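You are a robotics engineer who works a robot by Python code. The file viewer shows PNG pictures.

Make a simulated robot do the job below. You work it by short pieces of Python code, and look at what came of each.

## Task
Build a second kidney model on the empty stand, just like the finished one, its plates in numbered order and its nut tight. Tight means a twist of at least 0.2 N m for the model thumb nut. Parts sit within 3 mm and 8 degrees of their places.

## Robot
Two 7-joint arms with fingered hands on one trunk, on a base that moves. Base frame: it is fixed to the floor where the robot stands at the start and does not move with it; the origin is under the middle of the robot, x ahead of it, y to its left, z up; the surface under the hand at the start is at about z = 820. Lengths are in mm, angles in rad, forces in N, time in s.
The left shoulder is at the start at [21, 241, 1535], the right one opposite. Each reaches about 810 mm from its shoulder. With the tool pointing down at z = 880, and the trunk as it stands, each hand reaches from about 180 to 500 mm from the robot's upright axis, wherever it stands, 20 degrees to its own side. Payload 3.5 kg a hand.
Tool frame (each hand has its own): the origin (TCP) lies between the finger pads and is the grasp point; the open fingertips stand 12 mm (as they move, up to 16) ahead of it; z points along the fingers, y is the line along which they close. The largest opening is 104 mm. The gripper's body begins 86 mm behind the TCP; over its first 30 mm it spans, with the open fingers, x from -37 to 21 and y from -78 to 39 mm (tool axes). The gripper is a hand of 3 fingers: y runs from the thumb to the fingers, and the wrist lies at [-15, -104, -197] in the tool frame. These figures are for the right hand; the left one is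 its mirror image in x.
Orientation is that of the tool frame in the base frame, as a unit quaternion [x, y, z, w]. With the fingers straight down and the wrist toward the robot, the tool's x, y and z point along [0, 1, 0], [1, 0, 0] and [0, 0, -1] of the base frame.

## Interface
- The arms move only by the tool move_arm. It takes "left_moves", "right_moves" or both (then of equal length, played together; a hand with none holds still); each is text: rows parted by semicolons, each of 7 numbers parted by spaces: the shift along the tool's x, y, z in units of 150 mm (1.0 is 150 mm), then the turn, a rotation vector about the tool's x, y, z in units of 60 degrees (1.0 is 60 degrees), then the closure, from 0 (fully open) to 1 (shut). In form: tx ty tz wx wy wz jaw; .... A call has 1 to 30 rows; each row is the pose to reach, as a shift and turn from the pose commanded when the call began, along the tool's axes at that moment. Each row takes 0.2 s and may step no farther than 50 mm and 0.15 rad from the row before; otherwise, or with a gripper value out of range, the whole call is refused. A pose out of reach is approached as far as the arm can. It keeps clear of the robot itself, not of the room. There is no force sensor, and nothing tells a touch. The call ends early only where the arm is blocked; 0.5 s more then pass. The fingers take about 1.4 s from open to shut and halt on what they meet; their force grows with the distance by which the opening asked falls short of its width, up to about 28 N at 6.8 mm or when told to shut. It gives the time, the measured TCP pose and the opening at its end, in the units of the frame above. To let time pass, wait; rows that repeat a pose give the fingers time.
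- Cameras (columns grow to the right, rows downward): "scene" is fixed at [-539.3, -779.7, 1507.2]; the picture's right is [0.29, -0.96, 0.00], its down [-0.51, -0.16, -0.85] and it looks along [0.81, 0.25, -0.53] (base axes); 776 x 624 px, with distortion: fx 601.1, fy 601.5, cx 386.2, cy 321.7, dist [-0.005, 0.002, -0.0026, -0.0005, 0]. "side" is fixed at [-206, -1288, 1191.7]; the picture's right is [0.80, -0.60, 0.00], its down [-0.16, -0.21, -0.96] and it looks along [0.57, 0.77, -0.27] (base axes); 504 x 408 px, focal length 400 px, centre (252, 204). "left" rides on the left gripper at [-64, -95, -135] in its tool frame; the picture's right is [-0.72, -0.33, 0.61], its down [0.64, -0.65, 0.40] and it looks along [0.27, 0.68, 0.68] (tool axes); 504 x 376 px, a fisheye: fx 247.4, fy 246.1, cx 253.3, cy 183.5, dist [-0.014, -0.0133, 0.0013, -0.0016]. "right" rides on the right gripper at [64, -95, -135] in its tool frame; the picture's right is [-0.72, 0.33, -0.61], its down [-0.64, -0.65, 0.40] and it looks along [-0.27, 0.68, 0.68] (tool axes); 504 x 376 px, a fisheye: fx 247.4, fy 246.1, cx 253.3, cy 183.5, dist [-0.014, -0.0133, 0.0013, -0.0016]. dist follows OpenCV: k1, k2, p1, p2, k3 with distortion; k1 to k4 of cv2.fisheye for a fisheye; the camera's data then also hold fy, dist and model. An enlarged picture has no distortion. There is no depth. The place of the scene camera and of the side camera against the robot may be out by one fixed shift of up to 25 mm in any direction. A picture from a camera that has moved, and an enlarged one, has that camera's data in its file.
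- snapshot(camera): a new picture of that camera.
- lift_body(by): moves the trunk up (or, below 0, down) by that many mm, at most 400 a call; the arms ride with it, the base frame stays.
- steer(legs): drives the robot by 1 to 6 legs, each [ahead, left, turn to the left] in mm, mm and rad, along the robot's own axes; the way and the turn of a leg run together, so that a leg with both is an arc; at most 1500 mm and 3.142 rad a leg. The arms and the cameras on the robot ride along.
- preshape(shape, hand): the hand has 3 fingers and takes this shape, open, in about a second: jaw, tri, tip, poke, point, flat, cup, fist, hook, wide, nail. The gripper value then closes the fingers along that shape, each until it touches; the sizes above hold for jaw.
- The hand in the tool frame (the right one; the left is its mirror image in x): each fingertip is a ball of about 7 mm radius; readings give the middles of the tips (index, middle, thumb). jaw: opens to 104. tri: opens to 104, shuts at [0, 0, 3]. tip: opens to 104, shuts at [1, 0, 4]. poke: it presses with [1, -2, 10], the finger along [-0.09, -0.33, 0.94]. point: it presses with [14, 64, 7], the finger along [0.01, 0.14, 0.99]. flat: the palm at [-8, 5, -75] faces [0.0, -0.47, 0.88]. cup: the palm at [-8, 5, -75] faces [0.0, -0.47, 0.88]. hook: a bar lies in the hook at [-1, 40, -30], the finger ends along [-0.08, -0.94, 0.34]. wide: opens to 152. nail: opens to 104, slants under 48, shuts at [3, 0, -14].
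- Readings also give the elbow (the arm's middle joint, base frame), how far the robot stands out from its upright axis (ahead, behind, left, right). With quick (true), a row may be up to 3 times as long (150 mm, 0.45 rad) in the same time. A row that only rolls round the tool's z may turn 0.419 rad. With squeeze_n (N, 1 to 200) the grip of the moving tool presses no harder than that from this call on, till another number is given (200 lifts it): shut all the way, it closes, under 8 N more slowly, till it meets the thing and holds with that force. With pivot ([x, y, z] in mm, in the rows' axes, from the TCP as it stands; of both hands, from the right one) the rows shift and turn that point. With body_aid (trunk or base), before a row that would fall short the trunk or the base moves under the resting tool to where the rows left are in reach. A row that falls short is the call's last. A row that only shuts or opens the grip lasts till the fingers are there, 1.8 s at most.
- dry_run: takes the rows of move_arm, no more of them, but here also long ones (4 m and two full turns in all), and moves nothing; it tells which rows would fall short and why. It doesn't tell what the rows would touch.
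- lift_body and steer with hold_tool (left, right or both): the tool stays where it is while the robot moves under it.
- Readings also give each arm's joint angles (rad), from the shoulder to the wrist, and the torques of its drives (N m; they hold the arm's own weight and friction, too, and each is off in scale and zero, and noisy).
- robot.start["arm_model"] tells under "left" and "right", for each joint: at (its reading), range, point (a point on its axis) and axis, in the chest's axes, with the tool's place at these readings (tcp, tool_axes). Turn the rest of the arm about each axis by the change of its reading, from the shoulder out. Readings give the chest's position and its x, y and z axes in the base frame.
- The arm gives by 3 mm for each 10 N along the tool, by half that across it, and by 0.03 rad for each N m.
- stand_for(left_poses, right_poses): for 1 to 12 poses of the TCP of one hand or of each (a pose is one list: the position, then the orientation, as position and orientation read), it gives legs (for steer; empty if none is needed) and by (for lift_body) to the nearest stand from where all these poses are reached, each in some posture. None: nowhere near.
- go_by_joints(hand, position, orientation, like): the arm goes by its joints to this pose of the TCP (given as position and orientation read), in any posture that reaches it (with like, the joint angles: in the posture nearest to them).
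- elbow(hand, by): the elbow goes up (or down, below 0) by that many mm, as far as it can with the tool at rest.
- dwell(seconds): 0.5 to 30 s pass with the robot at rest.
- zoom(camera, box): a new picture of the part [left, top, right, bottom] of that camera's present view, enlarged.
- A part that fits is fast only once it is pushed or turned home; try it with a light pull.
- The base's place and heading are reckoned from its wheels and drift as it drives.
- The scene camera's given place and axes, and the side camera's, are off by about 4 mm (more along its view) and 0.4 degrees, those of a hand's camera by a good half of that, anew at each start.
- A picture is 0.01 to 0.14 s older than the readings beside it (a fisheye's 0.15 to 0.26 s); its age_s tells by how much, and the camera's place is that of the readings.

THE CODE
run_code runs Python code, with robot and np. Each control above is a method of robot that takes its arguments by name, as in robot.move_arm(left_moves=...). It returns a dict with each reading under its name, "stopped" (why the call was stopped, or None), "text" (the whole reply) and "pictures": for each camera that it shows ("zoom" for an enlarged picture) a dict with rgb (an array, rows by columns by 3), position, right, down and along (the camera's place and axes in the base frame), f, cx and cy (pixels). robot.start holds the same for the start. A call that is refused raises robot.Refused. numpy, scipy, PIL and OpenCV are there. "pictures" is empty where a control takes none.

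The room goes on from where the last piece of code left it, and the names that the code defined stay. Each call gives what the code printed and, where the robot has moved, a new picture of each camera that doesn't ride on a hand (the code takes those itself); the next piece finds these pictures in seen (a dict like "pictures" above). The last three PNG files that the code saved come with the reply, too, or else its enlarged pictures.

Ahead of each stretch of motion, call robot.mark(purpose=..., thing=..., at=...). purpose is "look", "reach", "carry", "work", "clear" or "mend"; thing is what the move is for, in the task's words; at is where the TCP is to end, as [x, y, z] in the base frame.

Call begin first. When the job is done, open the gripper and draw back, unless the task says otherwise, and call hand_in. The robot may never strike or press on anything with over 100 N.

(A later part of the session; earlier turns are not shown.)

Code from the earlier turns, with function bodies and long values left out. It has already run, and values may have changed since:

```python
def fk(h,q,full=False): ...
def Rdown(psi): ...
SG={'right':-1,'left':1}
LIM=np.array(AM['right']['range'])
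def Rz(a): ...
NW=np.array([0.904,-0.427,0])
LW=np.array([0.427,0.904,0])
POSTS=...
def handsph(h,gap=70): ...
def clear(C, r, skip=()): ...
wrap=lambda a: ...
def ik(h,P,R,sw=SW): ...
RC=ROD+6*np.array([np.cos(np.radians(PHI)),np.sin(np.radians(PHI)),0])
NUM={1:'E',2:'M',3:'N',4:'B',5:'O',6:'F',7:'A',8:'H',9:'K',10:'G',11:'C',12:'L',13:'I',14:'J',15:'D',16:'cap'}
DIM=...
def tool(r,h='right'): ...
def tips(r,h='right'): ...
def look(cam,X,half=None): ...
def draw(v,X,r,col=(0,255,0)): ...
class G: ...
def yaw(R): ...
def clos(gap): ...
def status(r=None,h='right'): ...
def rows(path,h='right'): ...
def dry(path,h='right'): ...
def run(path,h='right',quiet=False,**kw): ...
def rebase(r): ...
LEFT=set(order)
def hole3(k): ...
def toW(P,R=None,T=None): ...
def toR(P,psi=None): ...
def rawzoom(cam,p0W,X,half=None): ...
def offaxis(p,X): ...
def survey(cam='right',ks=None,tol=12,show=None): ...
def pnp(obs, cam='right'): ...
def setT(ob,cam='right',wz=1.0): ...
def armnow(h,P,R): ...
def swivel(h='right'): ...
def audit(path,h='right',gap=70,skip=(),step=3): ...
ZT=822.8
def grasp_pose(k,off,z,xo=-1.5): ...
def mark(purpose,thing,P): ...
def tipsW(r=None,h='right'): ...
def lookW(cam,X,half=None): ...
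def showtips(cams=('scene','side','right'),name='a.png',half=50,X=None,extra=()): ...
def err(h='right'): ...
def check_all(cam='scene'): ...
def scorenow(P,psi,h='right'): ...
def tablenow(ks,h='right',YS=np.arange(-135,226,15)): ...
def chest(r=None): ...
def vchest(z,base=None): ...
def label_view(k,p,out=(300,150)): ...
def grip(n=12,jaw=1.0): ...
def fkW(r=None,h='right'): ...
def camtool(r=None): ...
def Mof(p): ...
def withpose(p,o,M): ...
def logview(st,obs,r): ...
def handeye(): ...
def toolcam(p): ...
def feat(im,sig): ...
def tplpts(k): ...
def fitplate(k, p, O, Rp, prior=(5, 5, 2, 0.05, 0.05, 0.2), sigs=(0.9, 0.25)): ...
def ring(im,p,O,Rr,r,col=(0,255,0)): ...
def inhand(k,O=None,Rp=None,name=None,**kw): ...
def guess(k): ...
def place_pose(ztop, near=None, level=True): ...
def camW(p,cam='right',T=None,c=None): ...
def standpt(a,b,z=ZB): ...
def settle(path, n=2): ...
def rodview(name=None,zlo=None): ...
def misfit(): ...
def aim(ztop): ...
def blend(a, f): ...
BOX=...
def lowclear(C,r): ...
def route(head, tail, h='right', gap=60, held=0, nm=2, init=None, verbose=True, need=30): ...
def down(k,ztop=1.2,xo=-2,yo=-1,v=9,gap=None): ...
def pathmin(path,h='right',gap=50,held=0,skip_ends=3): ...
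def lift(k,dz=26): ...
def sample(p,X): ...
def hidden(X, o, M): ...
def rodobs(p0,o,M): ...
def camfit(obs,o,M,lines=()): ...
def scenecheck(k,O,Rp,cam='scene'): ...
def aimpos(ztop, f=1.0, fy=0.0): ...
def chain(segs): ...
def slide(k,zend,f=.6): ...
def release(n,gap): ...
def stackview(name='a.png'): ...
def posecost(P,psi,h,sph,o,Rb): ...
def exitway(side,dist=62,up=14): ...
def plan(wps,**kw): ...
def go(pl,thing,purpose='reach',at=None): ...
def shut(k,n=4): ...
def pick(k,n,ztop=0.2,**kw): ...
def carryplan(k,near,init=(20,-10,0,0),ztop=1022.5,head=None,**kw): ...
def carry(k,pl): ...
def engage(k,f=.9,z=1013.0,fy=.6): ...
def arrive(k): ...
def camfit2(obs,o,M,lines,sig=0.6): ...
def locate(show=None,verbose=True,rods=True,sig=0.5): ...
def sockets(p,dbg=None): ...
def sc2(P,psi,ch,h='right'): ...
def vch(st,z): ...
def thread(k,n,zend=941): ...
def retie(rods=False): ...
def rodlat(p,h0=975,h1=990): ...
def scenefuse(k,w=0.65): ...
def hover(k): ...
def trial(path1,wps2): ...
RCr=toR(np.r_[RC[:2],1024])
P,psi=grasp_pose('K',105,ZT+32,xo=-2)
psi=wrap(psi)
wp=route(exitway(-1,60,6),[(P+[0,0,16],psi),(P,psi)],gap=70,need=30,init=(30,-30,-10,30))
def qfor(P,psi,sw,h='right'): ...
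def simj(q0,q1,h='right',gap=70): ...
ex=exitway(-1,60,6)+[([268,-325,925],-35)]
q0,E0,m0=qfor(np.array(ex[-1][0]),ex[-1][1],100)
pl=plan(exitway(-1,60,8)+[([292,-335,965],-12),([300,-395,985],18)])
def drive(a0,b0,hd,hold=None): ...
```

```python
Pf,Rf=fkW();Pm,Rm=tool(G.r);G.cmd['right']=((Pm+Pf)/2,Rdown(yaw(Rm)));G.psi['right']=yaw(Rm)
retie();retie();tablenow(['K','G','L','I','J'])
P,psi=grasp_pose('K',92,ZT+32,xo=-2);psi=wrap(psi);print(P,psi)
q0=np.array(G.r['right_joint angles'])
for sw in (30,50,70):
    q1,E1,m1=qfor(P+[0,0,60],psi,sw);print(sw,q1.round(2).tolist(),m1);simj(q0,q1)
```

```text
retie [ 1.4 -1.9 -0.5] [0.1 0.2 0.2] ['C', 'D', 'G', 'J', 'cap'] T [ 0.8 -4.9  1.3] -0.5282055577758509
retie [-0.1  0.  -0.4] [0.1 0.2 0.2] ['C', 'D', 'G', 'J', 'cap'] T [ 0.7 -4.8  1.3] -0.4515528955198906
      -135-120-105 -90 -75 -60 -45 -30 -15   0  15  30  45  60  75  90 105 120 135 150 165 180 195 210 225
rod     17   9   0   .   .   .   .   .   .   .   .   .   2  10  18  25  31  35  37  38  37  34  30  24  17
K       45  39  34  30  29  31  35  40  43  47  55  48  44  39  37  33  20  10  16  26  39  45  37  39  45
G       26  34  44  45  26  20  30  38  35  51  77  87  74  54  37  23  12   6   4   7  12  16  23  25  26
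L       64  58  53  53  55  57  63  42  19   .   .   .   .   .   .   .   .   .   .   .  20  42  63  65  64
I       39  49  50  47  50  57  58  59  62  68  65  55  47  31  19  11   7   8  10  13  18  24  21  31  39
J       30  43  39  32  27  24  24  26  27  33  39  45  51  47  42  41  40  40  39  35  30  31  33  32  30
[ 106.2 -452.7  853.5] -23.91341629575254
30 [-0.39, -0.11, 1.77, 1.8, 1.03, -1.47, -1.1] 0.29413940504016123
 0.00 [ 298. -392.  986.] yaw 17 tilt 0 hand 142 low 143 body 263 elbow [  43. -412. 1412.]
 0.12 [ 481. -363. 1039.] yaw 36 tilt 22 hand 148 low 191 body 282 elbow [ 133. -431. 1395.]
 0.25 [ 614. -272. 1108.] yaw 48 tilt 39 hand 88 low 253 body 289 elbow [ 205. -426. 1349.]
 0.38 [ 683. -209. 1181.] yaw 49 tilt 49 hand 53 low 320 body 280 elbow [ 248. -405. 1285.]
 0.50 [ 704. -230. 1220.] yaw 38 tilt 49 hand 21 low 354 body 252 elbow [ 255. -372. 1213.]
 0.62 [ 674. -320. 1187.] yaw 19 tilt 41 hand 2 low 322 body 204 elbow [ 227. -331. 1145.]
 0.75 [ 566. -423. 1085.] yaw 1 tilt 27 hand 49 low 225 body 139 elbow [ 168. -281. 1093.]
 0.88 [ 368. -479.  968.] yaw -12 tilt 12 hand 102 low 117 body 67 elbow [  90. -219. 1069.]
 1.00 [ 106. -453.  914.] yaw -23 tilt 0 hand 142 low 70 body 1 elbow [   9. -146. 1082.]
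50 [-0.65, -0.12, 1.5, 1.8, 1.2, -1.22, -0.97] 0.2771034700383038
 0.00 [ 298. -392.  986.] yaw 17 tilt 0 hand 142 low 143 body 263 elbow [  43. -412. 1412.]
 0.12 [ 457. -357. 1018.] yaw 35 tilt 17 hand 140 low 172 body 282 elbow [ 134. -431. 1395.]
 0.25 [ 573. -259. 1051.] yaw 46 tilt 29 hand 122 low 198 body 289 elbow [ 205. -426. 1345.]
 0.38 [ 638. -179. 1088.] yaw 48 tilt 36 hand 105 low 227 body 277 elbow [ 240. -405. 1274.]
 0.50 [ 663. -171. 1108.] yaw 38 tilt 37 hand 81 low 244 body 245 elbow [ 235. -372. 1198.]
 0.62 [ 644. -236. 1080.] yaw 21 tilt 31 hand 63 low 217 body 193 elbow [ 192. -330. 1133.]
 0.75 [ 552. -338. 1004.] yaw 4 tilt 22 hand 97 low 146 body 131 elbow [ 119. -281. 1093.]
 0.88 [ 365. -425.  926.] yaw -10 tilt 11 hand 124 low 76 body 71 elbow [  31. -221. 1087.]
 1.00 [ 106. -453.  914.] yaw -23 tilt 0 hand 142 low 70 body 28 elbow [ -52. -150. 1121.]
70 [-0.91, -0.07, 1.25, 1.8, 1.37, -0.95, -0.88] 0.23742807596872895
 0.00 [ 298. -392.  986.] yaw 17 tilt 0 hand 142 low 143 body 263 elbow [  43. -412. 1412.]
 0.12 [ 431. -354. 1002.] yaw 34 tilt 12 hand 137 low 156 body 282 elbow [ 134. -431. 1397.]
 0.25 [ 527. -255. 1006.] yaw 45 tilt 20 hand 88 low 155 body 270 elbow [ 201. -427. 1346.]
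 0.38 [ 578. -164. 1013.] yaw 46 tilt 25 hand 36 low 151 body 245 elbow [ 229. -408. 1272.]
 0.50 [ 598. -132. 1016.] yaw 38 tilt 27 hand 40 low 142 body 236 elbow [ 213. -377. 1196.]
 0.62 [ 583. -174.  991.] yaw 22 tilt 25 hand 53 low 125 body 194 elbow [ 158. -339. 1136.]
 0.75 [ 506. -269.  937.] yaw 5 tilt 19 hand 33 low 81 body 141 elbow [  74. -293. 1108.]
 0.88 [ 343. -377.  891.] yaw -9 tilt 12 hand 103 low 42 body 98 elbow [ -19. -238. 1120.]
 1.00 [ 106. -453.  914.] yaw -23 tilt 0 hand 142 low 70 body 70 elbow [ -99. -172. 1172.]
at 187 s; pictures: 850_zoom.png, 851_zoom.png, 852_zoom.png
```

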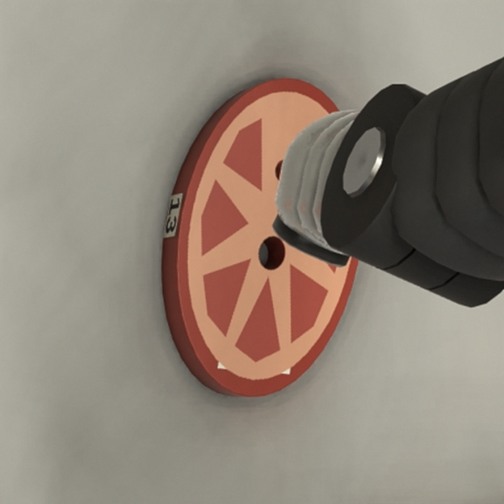

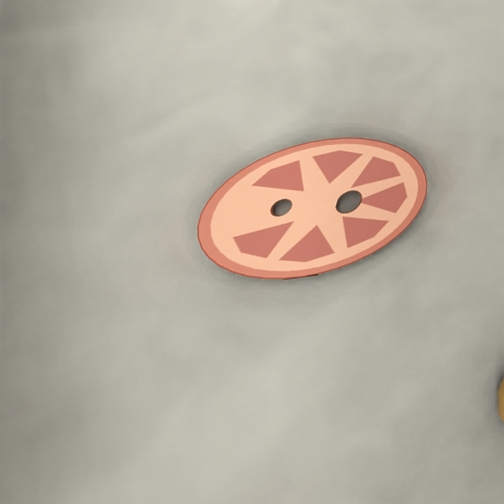

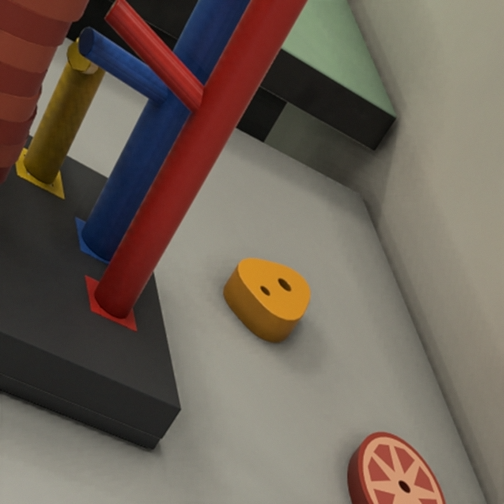

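```python
RCr=toR(np.r_[RC[:2],1024])
def endrod(ps): return [(RCr+[0,0,14],ps),(RCr,ps),(RCr-[0,0,80],ps)]
for off in (92,110):
    P,psi=grasp_pose('K',off,ZT+32,xo=-2);psi=wrap(psi);pe=51+off
    for nm,w1 in [('direct',[(P+[40,10,60],psi+6)]),('low',[([300,-395,900],10),(P+[40,10,35],psi+6)]),('fwd',[([350,-370,910],0),([250,-440,890],-10),(P+[40,5,30],psi)])]:
        pl=settle(plan(w1+[(P+[0,0,14],psi),(P,psi)]));print(off,nm,dry(pl+[(P-[0,0,22],)+pl[-1][1:]])[:90].replace('\n',' '))
        for j,mid in enumerate([[([200,-450,910],25),([290,-400,990],80),([320,-290,1040],pe-15)],[([230,-430,890],0),([350,-390,960],50),([350,-290,1040],pe-30)],[([260,-420,890],-10),([410,-360,950],35),([380,-280,1040],pe-40)]]):
            t,p2=trial(pl,[(P-[0,0,22],psi),(P+[0,0,5],psi)]+mid+endrod(pe));print('   ',j,t[:22],t.split('(')[1][:40] if '(row' in t else '',pathmin(p2[:-4],gap=52,held=33))
```

```text
92 direct every row is in reach right fingertips at the last pose, as now bent (base frame): [[146.0
    0 every row is in reach
  d 341..453 hand 88 low 41 body 222 margin 0.26 arm 167
    1 every row is in reach
  d 342..453 hand 71 low 34 body 197 margin 0.37 arm 162
    2 every row is in reach
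  d 341..453 hand 64 low 33 body 175 margin 0.39 arm 161
92 low every row is in reach right fingertips at the last pose, as now bent (base frame): [[146.0
    0 every row is in reach
  d 341..453 hand 88 low 41 body 222 margin 0.26 arm 167
    1 every row is in reach
  d 342..453 hand 71 low 34 body 197 margin 0.37 arm 162
    2 every row is in reach
  d 341..453 hand 64 low 33 body 175 margin 0.39 arm 161
92 fwd every row is in reach right fingertips at the last pose, as now bent (base frame): [[146.0
    0 every row is in reach
  d 341..453 hand 88 low 41 body 222 margin 0.26 arm 167
    1 every row is in reach
  d 342..453 hand 71 low 34 body 197 margin 0.37 arm 162
    2 every row is in reach
  d 341..453 hand 64 low 33 body 175 margin 0.39 arm 161
110 direct every row is in reach right fingertips at the last pose, as now bent (base frame): [[147.0
    0 every row is in reach
  d 339..476 hand 87 low 46 body 247 margin 0.19 arm 169
    1 every row is in reach
  d 342..476 hand 67 low 34 body 203 margin 0.29 arm 165
    2 every row is in reach
  d 344..476 hand 61 low 33 body 174 margin 0.40 arm 161
110 low every row is in reach right fingertips at the last pose, as now bent (base frame): [[147.0
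    0 every row is in reach
  d 339..476 hand 87 low 46 body 247 margin 0.19 arm 169
    1 every row is in reach
  d 342..476 hand 67 low 34 body 203 margin 0.29 arm 165
    2 every row is in reach
  d 344..476 hand 61 low 33 body 174 margin 0.40 arm 161
110 fwd every row is in reach right fingertips at the last pose, as now bent (base frame): [[147.0
    0 every row is in reach
  d 339..476 hand 87 low 46 body 247 margin 0.19 arm 169
    1 every row is in reach
  d 342..476 hand 67 low 34 body 203 margin 0.29 arm 165
    2 every row is in reach
  d 344..476 hand 61 low 33 body 174 margin 0.40 arm 161
at 187 s; pictures: scene, side
```

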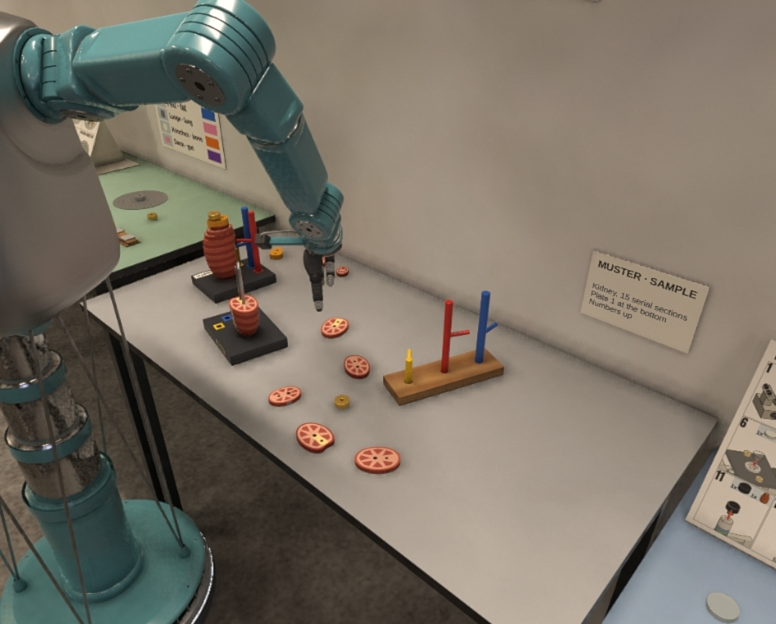

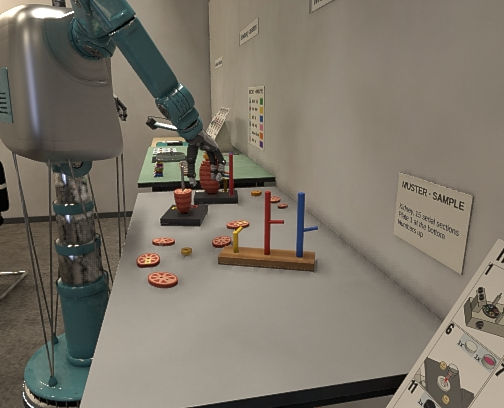

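```python
P,psi=grasp_pose('K',92,ZT+32,xo=-2);psi=wrap(psi)
pl=settle(plan([(P+[40,10,60],psi+6),(P+[0,0,14],psi),(P,psi)]))
go(pl,'plate 9',at=P-[0,0,22]);arrive('K');pick('K',9)
hv=place_pose(1022.5,near=143);hv=(hv[0],hv[1],hv[2]*.6)
pl=settle(plan([([215,-440,905],15),([320,-395,980],68),([335,-290,1040],hv[1]-20),(hv[0]+[0,0,13],hv[1],hv[2]),hv]));print(len(pl),pathmin(pl,gap=52,held=33),dry(pl)[:150]);print(G.r['right_elbow'])
```

```text
t 192.7 stop None P [ 105.9 -452.5  851.7] yaw -23.67 tilt [0.25, -0.38] gap 69.3 tips [[6.0, 40.9, 3.9], [-10.5, 41.0, 2.9], [0.0, -43.2, 2.5]] 
   q [-0.391, 1.415, -1.684, 1.602, 2.025, 1.218, 0.12] elb [149.1, -426.0, 1287.8] chest [84.1, 104.4, 1354.7] base [70.5, 103.6, 0.147]
swivel 115.0
in hand K O [-0.72, -1.15, 21.63] dir -177.79 tilt [-0.26, 0.41] rms 0.021 seen 0.91
 off expected [-0.  -1.2 -1.5]
 gap 49.1 [[6.3, 28.4, 4.0], [-11.4, 28.9, 4.2], [0.4, -36.6, 2.0]]
in hand K O [-1.11, -2.01, 1.8] dir -178.18 tilt [-0.23, 0.26] rms 0.022 seen 0.78
in hand K O [-1.24, -2.47, 1.34] dir -178.43 tilt [-0.14, 0.32] rms 0.021 seen 0.78
 gap 48.3 [[6.3, 28.4, 4.0], [-11.4, 28.9, 4.2], [-0.2, -34.7, 2.4]]
26 d 325..438 hand 23 low 40 body 191 margin 0.25 arm 164 every row is in reach
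right fingertips at the last pose, as now bent (base frame): [[291.0, -201.0, 1018.0], [301.0, -188.0, 1018.0], [346.0, -235.0, 
[150.1, -425.9, 1291.4]
at 196 s; pictures: scene, side, a.png
```

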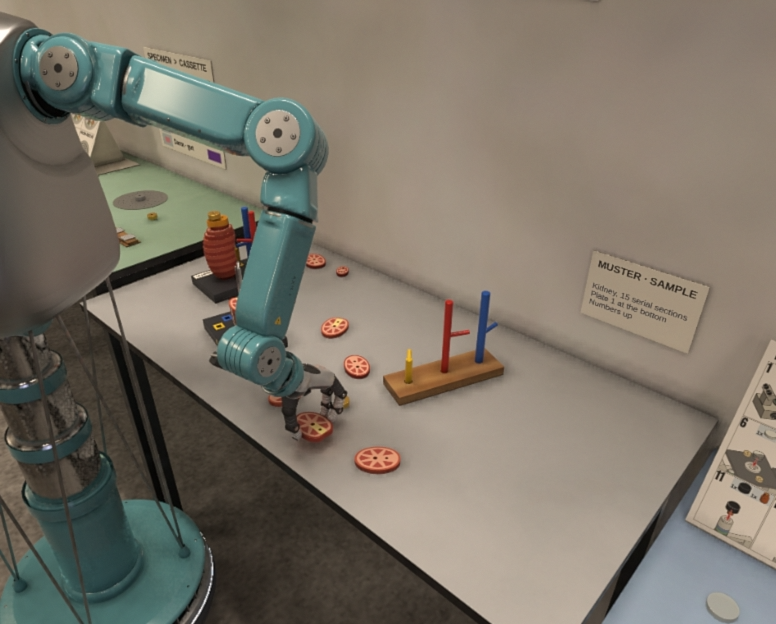

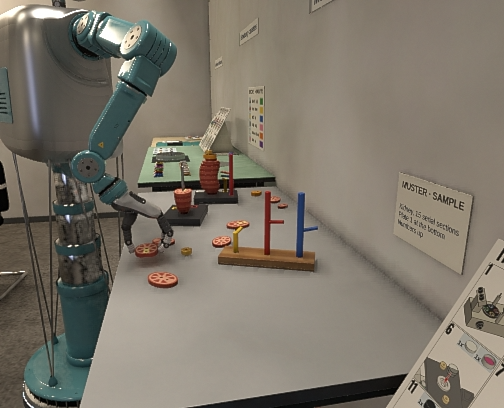

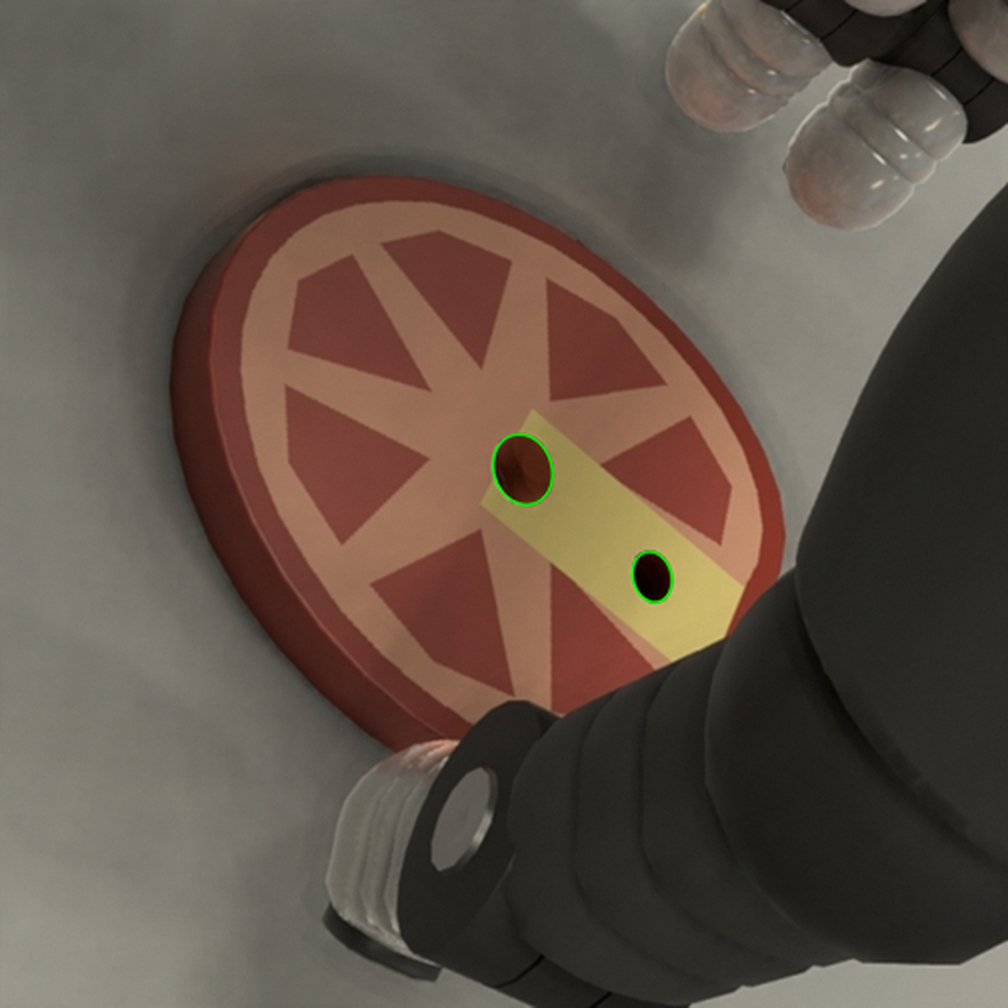

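```python
carry('K',pl);print(dry(plan([(G.cmd['right'][0]-[0,0,84],G.psi['right'])],v=12))[:60]);thread('K',9)
```

```text
t 201.6 stop None P [ 316.2 -213.2 1022.7] yaw 142.62 tilt [-0.05, 0.1] gap 47.8 tips [[6.3, 28.4, 4.0], [-11.4, 28.9, 4.2], [1.1, -35.6, 2.7]] 
   q [-0.738, 2.351, -0.244, 2.135, -0.375, 0.698, 0.522] elb [335.1, -323.1, 1482.6] chest [84.3, 105.0, 1356.9] base [70.5, 103.6, 0.147]
swivel 100.0
in hand K O [-1.34, -2.34, 1.75] dir -177.58 tilt [1.61, 0.32] rms 0.015 seen 0.76
 cam off [-0.14, -0.75, -0.17] [0.03, -0.02, -0.09] rms 0.070 sd [0.32, 0.71] ['J', 'blue', 'red'] rod pts 3 stand [322.55, -217.53] 50.79
 scene: sideways -0.20, hand camera -0.91 (rod -0.40 q 107, rms 0.027 seen 0.99) used
 big hole off [-0.64, -0.26] top z 1022.0 yaw off -0.90 tilt [-1.73, 0.07]
every row is in reach
right fingertips at the last pose, as 
in hand K O [-1.72, -2.27, 2.14] dir -178.80 tilt [-0.0, 0.01] rms 0.016 seen 0.77
 cam off [0.47, -0.3, -0.27] [-0.0, -0.1, 0.06] rms 0.008 sd [0.36, 0.68] ['J', 'red'] rod pts 1 stand [322.56, -217.55] 50.79
 scene: sideways 0.13, hand camera -0.33 (rod -0.45 q 37, rms 0.028 seen 0.98) used
 big hole off [0.78, -0.28] top z 1012.4 yaw off 1.02 tilt [-0.14, -0.1]
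 shift in grip 0.39 mm, 1.64 deg
engaged True
in hand K O [-1.55, -2.51, 2.05] dir -178.13 tilt [-0.36, 0.08] rms 0.036 seen 0.72
at 205 s; pictures: scene, side, a.png
```

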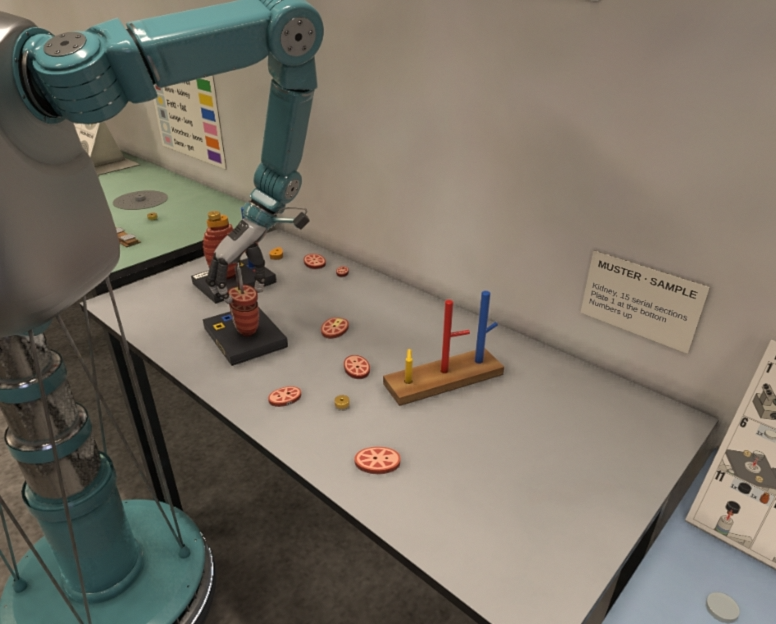

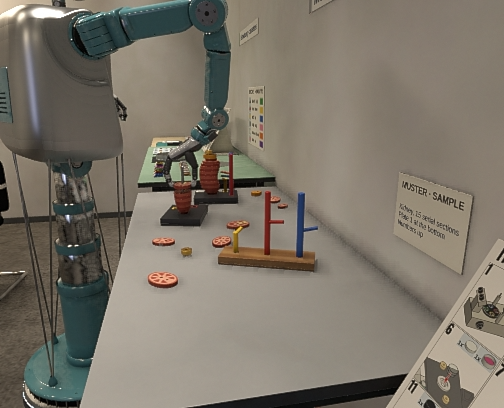

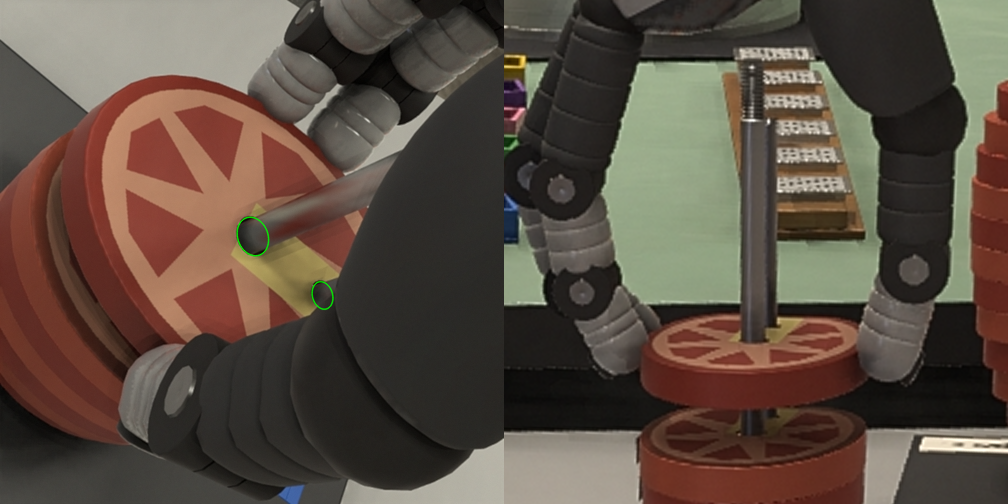

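```python
import inspect, time
release(9,70); stackview(); status()
print(DIM); print(NUM); print(LEFT); print(POSTS); print(RC,RCr,G.bias)
```

```text
t 205.9 stop None P [ 318.2 -213.3  941.7] yaw 142.87 tilt [0.21, 0.1] gap 72.6 tips [[6.1, 42.4, 4.2], [-11.0, 42.1, 5.1], [0.1, -43.0, 3.3]] 
   q [-1.121, 2.272, -0.014, 1.96, -0.457, 0.606, 0.539] elb [358.0, -331.4, 1405.9] chest [84.4, 105.1, 1356.8] base [70.5, 103.6, 0.147]
{'E': (9, 18, 12.3), 'M': (7.3, 26, 18), 'N': (5.4, 30.3, 21.3), 'B': (3.8, 32.7, 23.3), 'O': (2.8, 33.6, 24.5), 'F': (1.5, 33, 25.4), 'A': (1.2, 33, 26), 'H': (1.2, 33, 26.3), 'K': (1.3, 34, 26.5), 'G': (2, 35, 26.7), 'C': (2.8, 36.3, 26.3), 'L': (4, 36, 25.5), 'I': (5.5, 34.5, 24), 'J': (7.2, 30, 21), 'D': (9, 21, 14.8), 'cap': (11, 24, 16.8)}
{1: 'E', 2: 'M', 3: 'N', 4: 'B', 5: 'O', 6: 'F', 7: 'A', 8: 'H', 9: 'K', 10: 'G', 11: 'C', 12: 'L', 13: 'I', 14: 'J', 15: 'D', 16: 'cap'}
{'G', 'J', 'I', 'cap', 'L', 'D', 'C'}
{'rod': (322.56436763507486, -217.54598823159847, 1008, 4), 'guide': (333.94363856899736, -203.59922541679495, 991, 3), 'sample': (517.5, -47.7, 1009, 36), 'sred': (576, -106, 996, 8), 'sblue': (593, -79, 996, 9), 'red': (328.5, -622.2, 992, 8), 'blue': (379, -677.4, 992, 9), 'yel': (277.4, -567.2, 900, 10), 'bbr': (408, -695, 915, 6), 'rbr': (341, -654, 932, 6)}
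[ 326.3 -213.3 1007.8] [ 324.8 -208.6 1022.7] [0. 0. 0.]
at 206 s; pictures: scene, side, a.png
```

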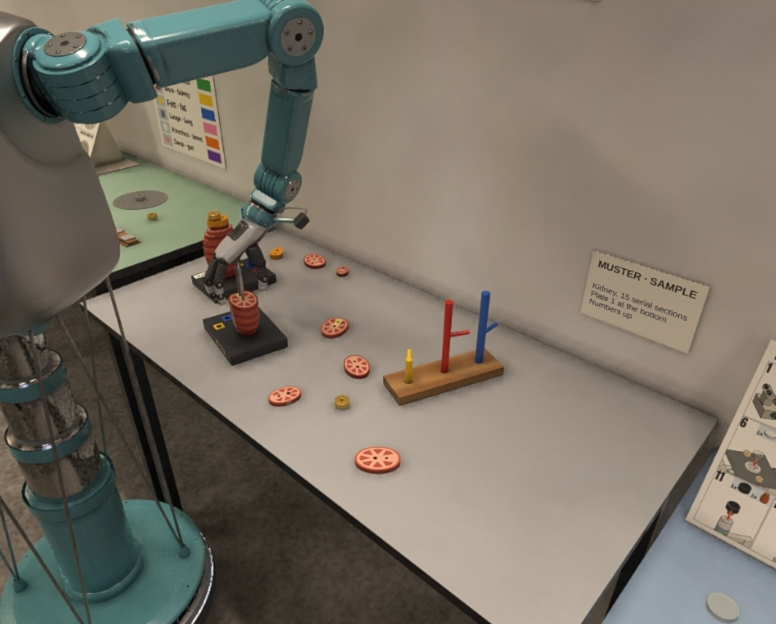

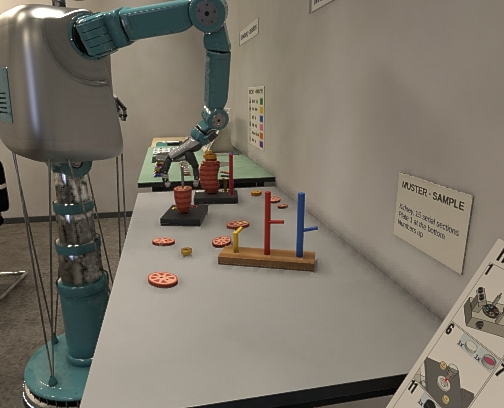

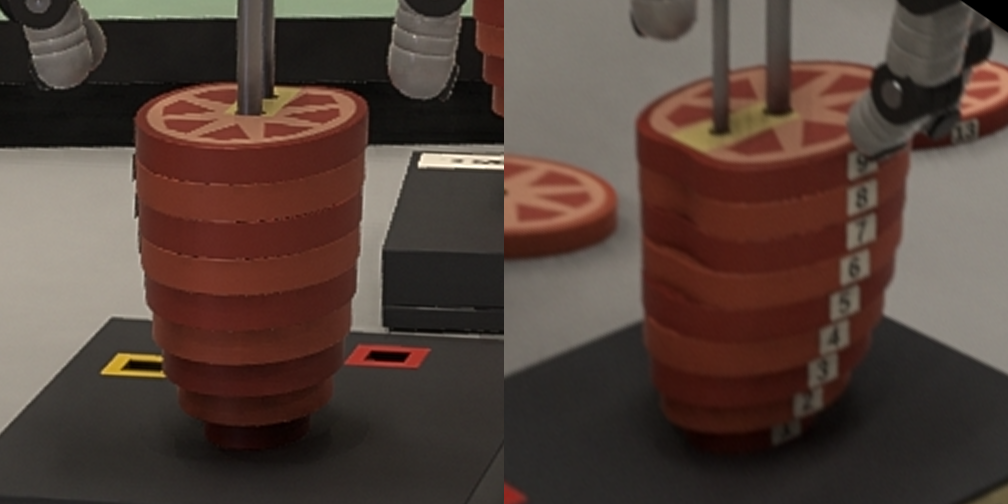

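```python
print(BOX, {k:f() for k,f in BOX.items()})
k='G'
for off in (75,90,105):
    P,psi=grasp_pose(k,off,ZT+32,xo=-2); psi=wrap(psi)
    wp=route(exitway(1,55,25),[(P+[0,0,16],psi),(P,psi)],gap=70,need=36,init=(0,0,20,0))
    pl=settle(plan(wp)); print(off,len(pl),pathmin(pl))
    ps=G.phi+off+0.45
    mid=(P+RCr)/2;mid[2]=1010
    print(trial(pl,[(P+[0,0,30],psi),(mid,(psi+ps)/2)]+endrod(ps))[0])
    if off==90: audit(pl)
```

```text
{'stand': <function <lambda> at 0x7fb88b7605e0>, 'sample': <function <lambda> at 0x7fb88b760720>, 'rack': <function <lambda> at 0x7fb88b7607c0>} {'stand': (array([ 337.7, -199. ,    0. ]), 50.78873017651931, 80, 60, 847), 'sample': (array([537.5, -61. ,   0. ]), -32.5, 80, 60, 847), 'rack': (array([ 328.4, -622.2,    0. ]), -47.5, 110, 35, 843)}
route [[321.0, -309.0, 950.0, 123.0], [366.0, -325.0, 915.0, 99.0]] min d 360 hand 35 low 32 body 185 margin 0.38 arm 145 max d 508
75 16 d 354..524 hand 37 low 38 body 228 margin 0.38 arm 149
right hand would fall short: row 7, 8, 9, 10, 11, 12, 13, 14, 15, 16 (row 7: joint 1 at its end (1 is at the shoulder); short by 11.0 mm and 0.07 rad; another posture of the arm reaches the last pose;
route [[318.0, -306.0, 946.0, 125.0], [366.0, -327.0, 913.0, 106.0]] min d 360 hand 35 low 32 body 184 margin 0.39 arm 148 max d 522
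90 14 d 354..539 hand 37 low 39 body 229 margin 0.40 arm 160
right hand would fall short: row 8, 9, 10, 11, 12, 13, 14, 15, 16 (row 8: joint 1 at its end (1 is at the shoulder); short by 62.0 mm and 0.279 rad; another posture of the arm reaches the last pose; w
swivel now 80.0
0 [ 313. -220.  953.] psi 142 hand 15 d 364 | limits ok (60.0, 120.0) clear ok (60.0, 120.0)
3 [ 304. -292.  956.] psi 131 hand 36 d 392 | limits ok (65.0, 110.0) clear ok (65.0, 110.0)
6 [ 361. -325.  916.] psi 107 hand 58 d 462 | limits ok (45.0, 130.0) clear ok (45.0, 130.0)
9 [ 425. -357.  867.] psi 87 hand 123 d 531 | limits ok (5.0, 135.0) clear ok (5.0, 135.0)
12 [ 425. -357.  854.] psi 87 hand 123 d 539 | limits ok (-5.0, 135.0) clear ok (-5.0, 135.0)
13 [ 425. -357.  854.] psi 87 hand 123 d 539 | limits ok (-5.0, 135.0) clear ok (-5.0, 135.0)
route [[322.0, -304.0, 952.0, 131.0], [366.0, -321.0, 917.0, 117.0]] min d 360 hand 35 low 33 body 184 margin 0.42 arm 135 max d 532
105 12 d 353..551 hand 41 low 42 body 251 margin 0.54 arm 144
right hand would fall short: row 6, 7, 8, 9, 10, 11, 12, 13, 14, 15, 16, 17 (row 6: joint 1 at its end (1 is at the shoulder); short by 23.0 mm and 0.087 rad; another posture of the arm reaches the la
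at 206 s; pictures: scene, side
```

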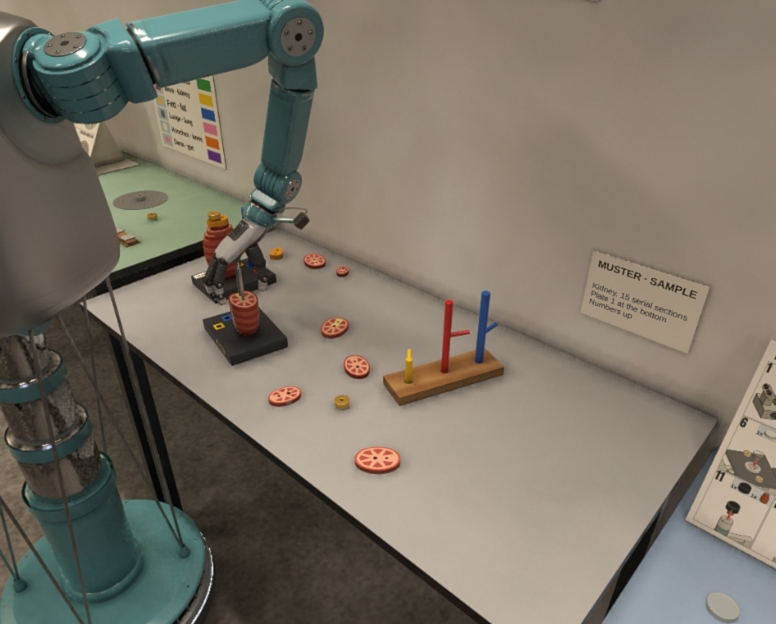

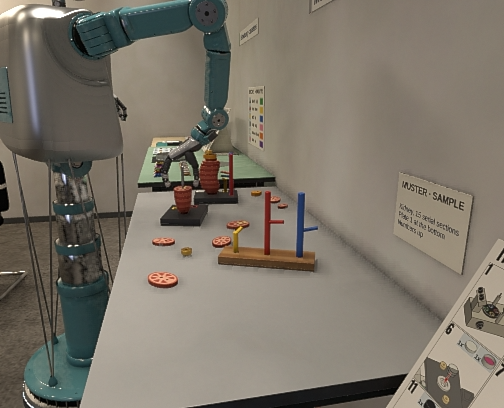

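```python
print(LIM)
print(robot.start['arm_model']['right'])
print(dry(pl))
```

```text
[[-1.2  3. ]
 [-0.4  2.6]
 [-2.6  2.6]
 [ 0.   2.5]
 [-2.9  2.9]
 [-2.   2. ]
 [-3.   3. ]]
{'at': [-0.29007, 0.72222, -0.05603, 1.8223, 0.49707, -0.80756, 0.28676], 'range': [[-1.15192, 2.96706], [-0.40143, 2.56563], [-2.56563, 2.56563], [0.03491, 2.51327], [-2.86234, 2.86234], [-2.00713, 2.00713], [-3.00197, 3.00197]], 'point': [[20.0, -173.5, 0.0], [20.0, -240.5, 0.0], [0.6, -300.3, -65.1], [-17.5, -438.7, -226.1], [69.6, -438.5, -260.1], [253.2, -399.7, -285.1], [286.5, -399.7, -329.0]], 'axis': [[0.0, -1.0, 0.0], [-0.9582, 0.0, 0.286], [-0.2146, -0.661, -0.719], [0.2424, -0.7492, 0.6164], [0.9698, 0.2051, -0.132], [0.2262, -0.9588, 0.1717], [0.6044, -0.0001, -0.7967]], 'slides': [False, False, False, False, False, False, False], 'tcp': [358.3, -384.6, -482.1], 'tool_axes': [[-0.0008, 1.0, -0.0007], [1.0, 0.0008, 0.0032], [0.0032, -0.0007, -1.0]]}
right hand would fall short: row 6, 7, 8, 9, 10, 11, 12 (row 6: joint 1 at its end (1 is at the shoulder); short by 23.0 mm and 0.087 rad; another posture of the arm reaches the last pose; with body_aid the robot looks for a place from which the rows are in reach)
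right fingertips at the last pose, as now bent (base frame): [[409.0, -319.0, 849.0], [426.0, -316.0, 848.0], [434.0, -401.0, 850.0]]
at 206 s; pictures: scene, side
```

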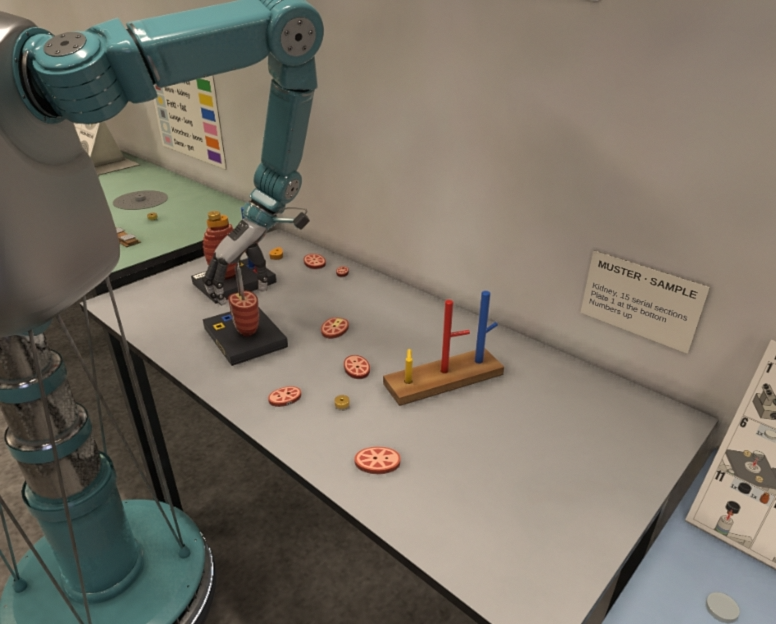

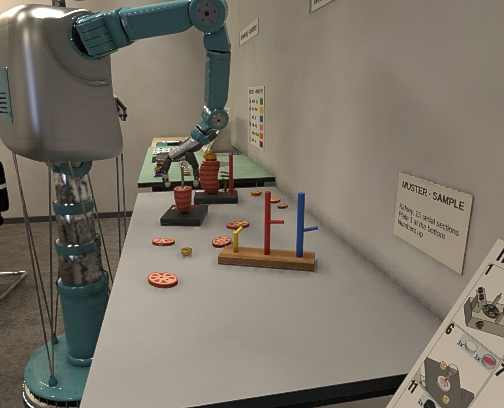

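```python
def sing(P,psi):
    o,Rb=chest();s=ik('right',Rb.T@(P-o),Rb.T@Rdown(psi),np.radians(np.arange(30,140,1.)))
    if s is None: return None
    q=s[0];i=np.argmax(q[:,1]);W=s[2]-[20,-240.5,0]
    return round(90-np.degrees(q[i,1]),1),30+i,int(np.degrees(np.arctan2(W[0],-W[2]))),int(s[4]),round(s[1][i][2])
P,psi=grasp_pose('G',90,ZT+32,xo=-2); psi=wrap(psi)
wp=route(exitway(1,55,25),[(P+[0,0,16],psi),(P,psi)],gap=70,need=36,init=(0,0,20,0))
pl=settle(plan(wp))
for x in [(G.cmd['right'][0],0,0,G.psi['right'])]+pl: print(x[0].round(),round(x[3]),sing(x[0],x[3]))
t=time.time()
for mx,my,mz,ms in [(300,-310,980,120),(280,-320,980,120),(300,-320,1000,100),(320,-330,1000,100),(340,-340,1000,90),(320,-330,960,90),(300,-330,950,100),(340,-350,1020,90)]:
    wp=exitway(1,55,25)+[(np.array([mx,my,mz],float),ms),(P+[0,0,16],psi),(P,psi)]
    pl=settle(plan(wp));print((mx,my,mz,ms),len(pl),pathmin(pl),dry(pl)[:110])
print(time.time()-t)
```

```text
route [[318.0, -306.0, 946.0, 125.0], [366.0, -327.0, 913.0, 106.0]] min d 360 hand 35 low 32 body 184 margin 0.39 arm 148 max d 522
[ 318. -213.  942.] 143 (9.2, 111, 51, 371, -47)
[ 313. -220.  953.] 143 (6.6, 111, 51, 364, -39)
[ 297. -238.  965.] 143 (1.5, 114, 51, 354, -22)
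[ 290. -270.  964.] 140 (2.8, 119, 49, 365, -8)
[ 304. -292.  956.] 132 (2.9, 121, 47, 392, -10)
[ 320. -308.  945.] 124 (1.7, 123, 46, 417, -14)
[ 339. -317.  932.] 116 (0.8, 125, 45, 440, -22)
[ 361. -325.  916.] 108 (4.0, 126, 44, 462, -34)
[ 384. -336.  900.] 100 (7.9, 127, 43, 487, -50)
[ 409. -349.  882.] 92 (12.8, 127, 42, 513, -70)
[ 425. -357.  867.] 87 (16.9, 128, 42, 531, -85)
[ 425. -357.  856.] 87 (19.0, 129, 40, 537, -94)
[ 425. -357.  854.] 87 (19.5, 129, 40, 539, -97)
[ 425. -357.  854.] 87 (19.5, 129, 40, 539, -97)
[ 425. -357.  854.] 87 (19.5, 129, 40, 539, -97)
(300, -310, 980, 120) 15 d 354..539 hand 46 low 50 body 216 margin 0.34 arm 155 every row is in reach
right fingertips at the last pose, as now bent (base frame): [[420.0, -316.0, 849.0], [4
(280, -320, 980, 120) 15 d 354..539 hand 58 low 50 body 218 margin 0.26 arm 157 every row is in reach
right fingertips at the last pose, as now bent (base frame): [[420.0, -316.0, 849.0], [4
(300, -320, 1000, 100) 17 d 354..539 hand 46 low 51 body 211 margin 0.24 arm 156 every row is in reach
right fingertips at the last pose, as now bent (base frame): [[420.0, -316.0, 849.0], [4
(320, -330, 1000, 100) 17 d 355..539 hand 46 low 50 body 216 margin 0.27 arm 154 every row is in reach
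right fingertips at the last pose, as now bent (base frame): [[420.0, -316.0, 849.0], [4
(340, -340, 1000, 90) 17 d 354..539 hand 46 low 53 body 220 margin 0.29 arm 155 every row is in reach
right fingertips at the last pose, as now bent (base frame): [[420.0, -316.0, 849.0], [4
(320, -330, 960, 90) 17 d 354..539 hand 44 low 50 body 214 margin 0.33 arm 159 every row is in reach
right fingertips at the last pose, as now bent (base frame): [[420.0, -316.0, 849.0], [4
(300, -330, 950, 100) 16 d 354..539 hand 49 low 49 body 218 margin 0.32 arm 158 every row is in reach
right fingertips at the last pose, as now bent (base frame): [[420.0, -316.0, 849.0], [4
(340, -350, 1020, 90) 18 d 354..539 hand 49 low 52 body 221 margin 0.25 arm 153 every row is in reach
right fingertips at the last pose, as now bent (base frame): [[420.0, -316.0, 849.0], [4
3.4707295894622803
at 206 s; pictures: scene, side
```

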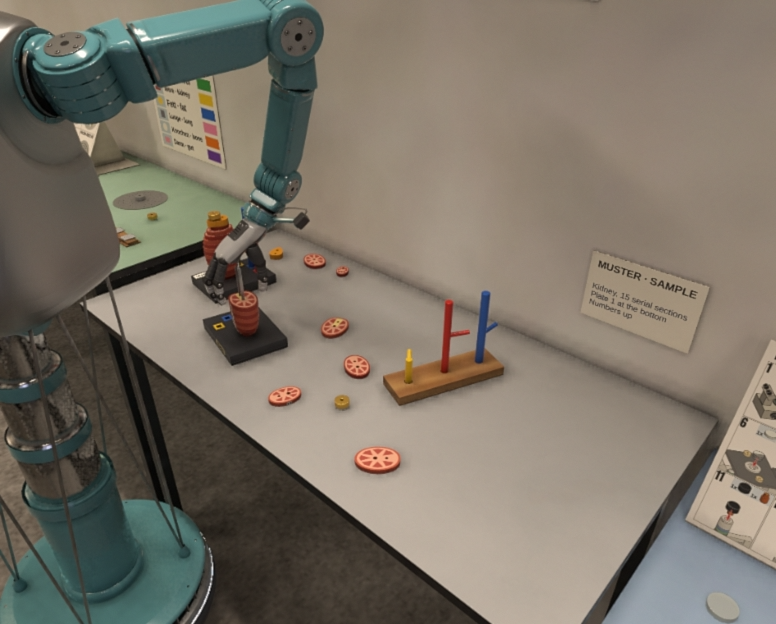

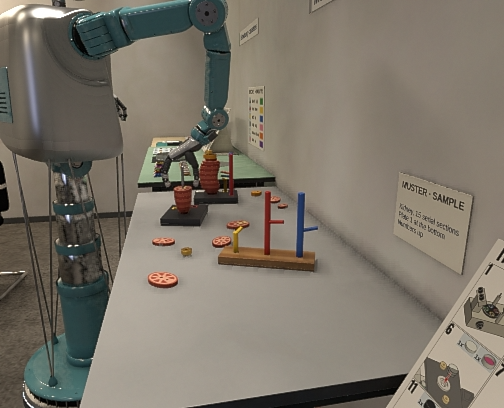

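```python
k='G';P,psi=grasp_pose(k,88,ZT+32,xo=-2); psi=wrap(psi)
wp=exitway(1,55,22)+[(np.array([305,-322,960.]),110),(P+[0,0,16],psi),(P,psi)]
pl=settle(plan(wp));print(len(pl),pathmin(pl),dry(pl)[:60])
ps=G.phi+88.45;mid=(P+RCr)/2;mid[2]=1010
t=trial(pl,[(P+[0,0,30],psi),(mid,(psi+ps)/2)]+endrod(ps))[0];print(t)
assert t.startswith('every')
go(pl,'plate 10',at=P-[0,0,22]); arrive(k)
```

```text
15 d 355..537 hand 47 low 50 body 221 margin 0.36 arm 159 every row is in reach
right fingertips at the last pose, as 
every row is in reach
right fingertips at the last pose, as now bent (base frame): [[289.0, -187.0, 938.0], [300.0, -174.0, 937.0], [357.0, -237.0, 939.0]]
t 209.5 stop None P [ 424.1 -357.6  854.3] yaw 85.53 tilt [0.22, -0.12] gap 72.8 tips [[6.1, 42.4, 4.2], [-12.0, 42.9, 4.1], [0.1, -43.0, 3.3]] 
   q [0.089, 1.087, -0.445, 1.0, -1.133, 1.211, 1.103] elb [210.1, -383.1, 1205.7] chest [84.2, 105.1, 1357.0] base [70.5, 103.6, 0.147]
swivel 95.0
in hand G O [0.77, 0.7, 23.64] dir 178.16 tilt [-0.19, -0.06] rms 0.012 seen 0.92
 off expected [0.8 0.8 0.5]
at 210 s; pictures: scene, side, a.png
```

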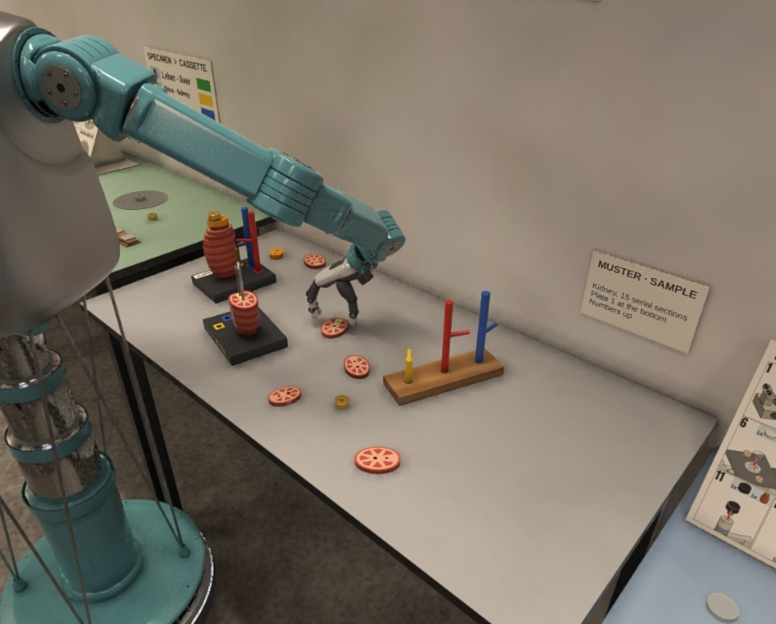

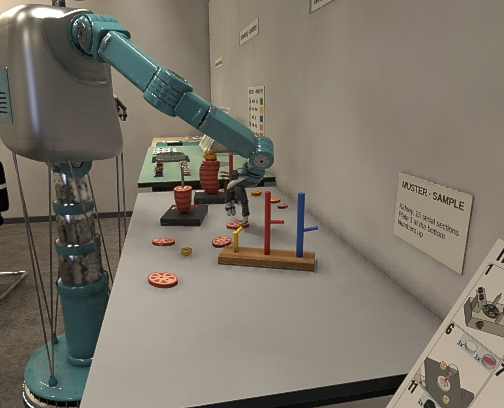

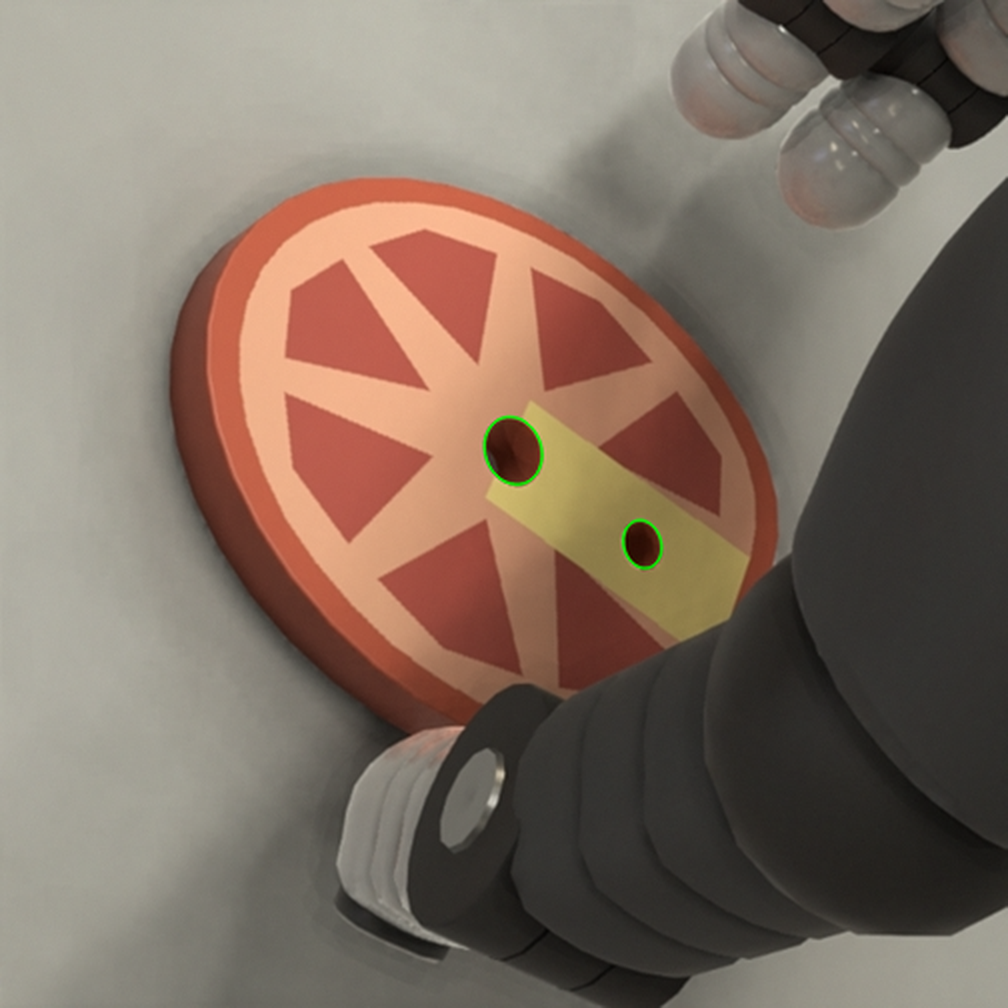

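```python
pick(k,10)
pl=carryplan(k,139,init=(0,0,50,0),need=36)
for x in pl: print(x[0].round(),round(x[3]),sing(x[0],x[3]))
```

```text
gap 64.1 still closing
 gap 52.7 [[6.6, 30.6, 3.6], [-11.1, 29.1, 4.6], [-0.2, -37.9, 2.9]]
in hand G O [0.32, -3.74, 1.91] dir 179.46 tilt [-0.24, 0.09] rms 0.014 seen 0.76
in hand G O [0.18, -4.84, 1.62] dir 178.91 tilt [-2.28, 0.56] rms 0.014 seen 0.77
 gap 47.4 [[5.6, 25.4, 4.0], [-10.7, 26.7, 4.0], [-0.2, -37.9, 2.9]]
route [[410.0, -308.0, 982.0, 101.0], [363.0, -248.0, 1054.0, 119.0]] min d 326 hand 29 low 28 body 170 margin 0.42 arm 154 max d 521
14 d 322..524 hand 33 low 123 body 177 margin 0.42 arm 162 every row is in reach
right fingertips at the last pose, as now bent (base frame): [[293.0, -198.0, 1018.0], [303.0, -185.0, 1019.0], [346.0, -235.0, 1019.0]]
[ 424. -352.  869.] 87 (15.5, 128, 42, 524, -80)
[ 422. -344.  896.] 90 (11.4, 125, 45, 507, -61)
[ 419. -330.  935.] 94 (6.2, 120, 50, 481, -39)
[ 413. -313.  972.] 100 (2.1, 115, 56, 455, -22)
[ 402. -293. 1006.] 106 (1.2, 110, 62, 427, -11)
[ 385. -271. 1037.] 112 (4.1, 106, 67, 395, -3)
[ 363. -249. 1053.] 119 (5.3, 104, 69, 366, 1)
[ 345. -231. 1053.] 127 (4.4, 103, 69, 345, -2)
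[ 328. -217. 1047.] 135 (2.7, 103, 68, 329, -5)
[ 318. -210. 1037.] 140 (1.0, 103, 65, 322, -12)
[ 318. -210. 1026.] 140 (0.4, 105, 63, 326, -11)
[ 318. -210. 1023.] 140 (0.3, 105, 63, 327, -13)
[ 318. -210. 1023.] 140 (0.3, 105, 63, 327, -13)
[ 318. -210. 1023.] 140 (0.3, 105, 63, 327, -13)
at 214 s; pictures: scene, side, 950_zoom.png, 953_zoom.png
```

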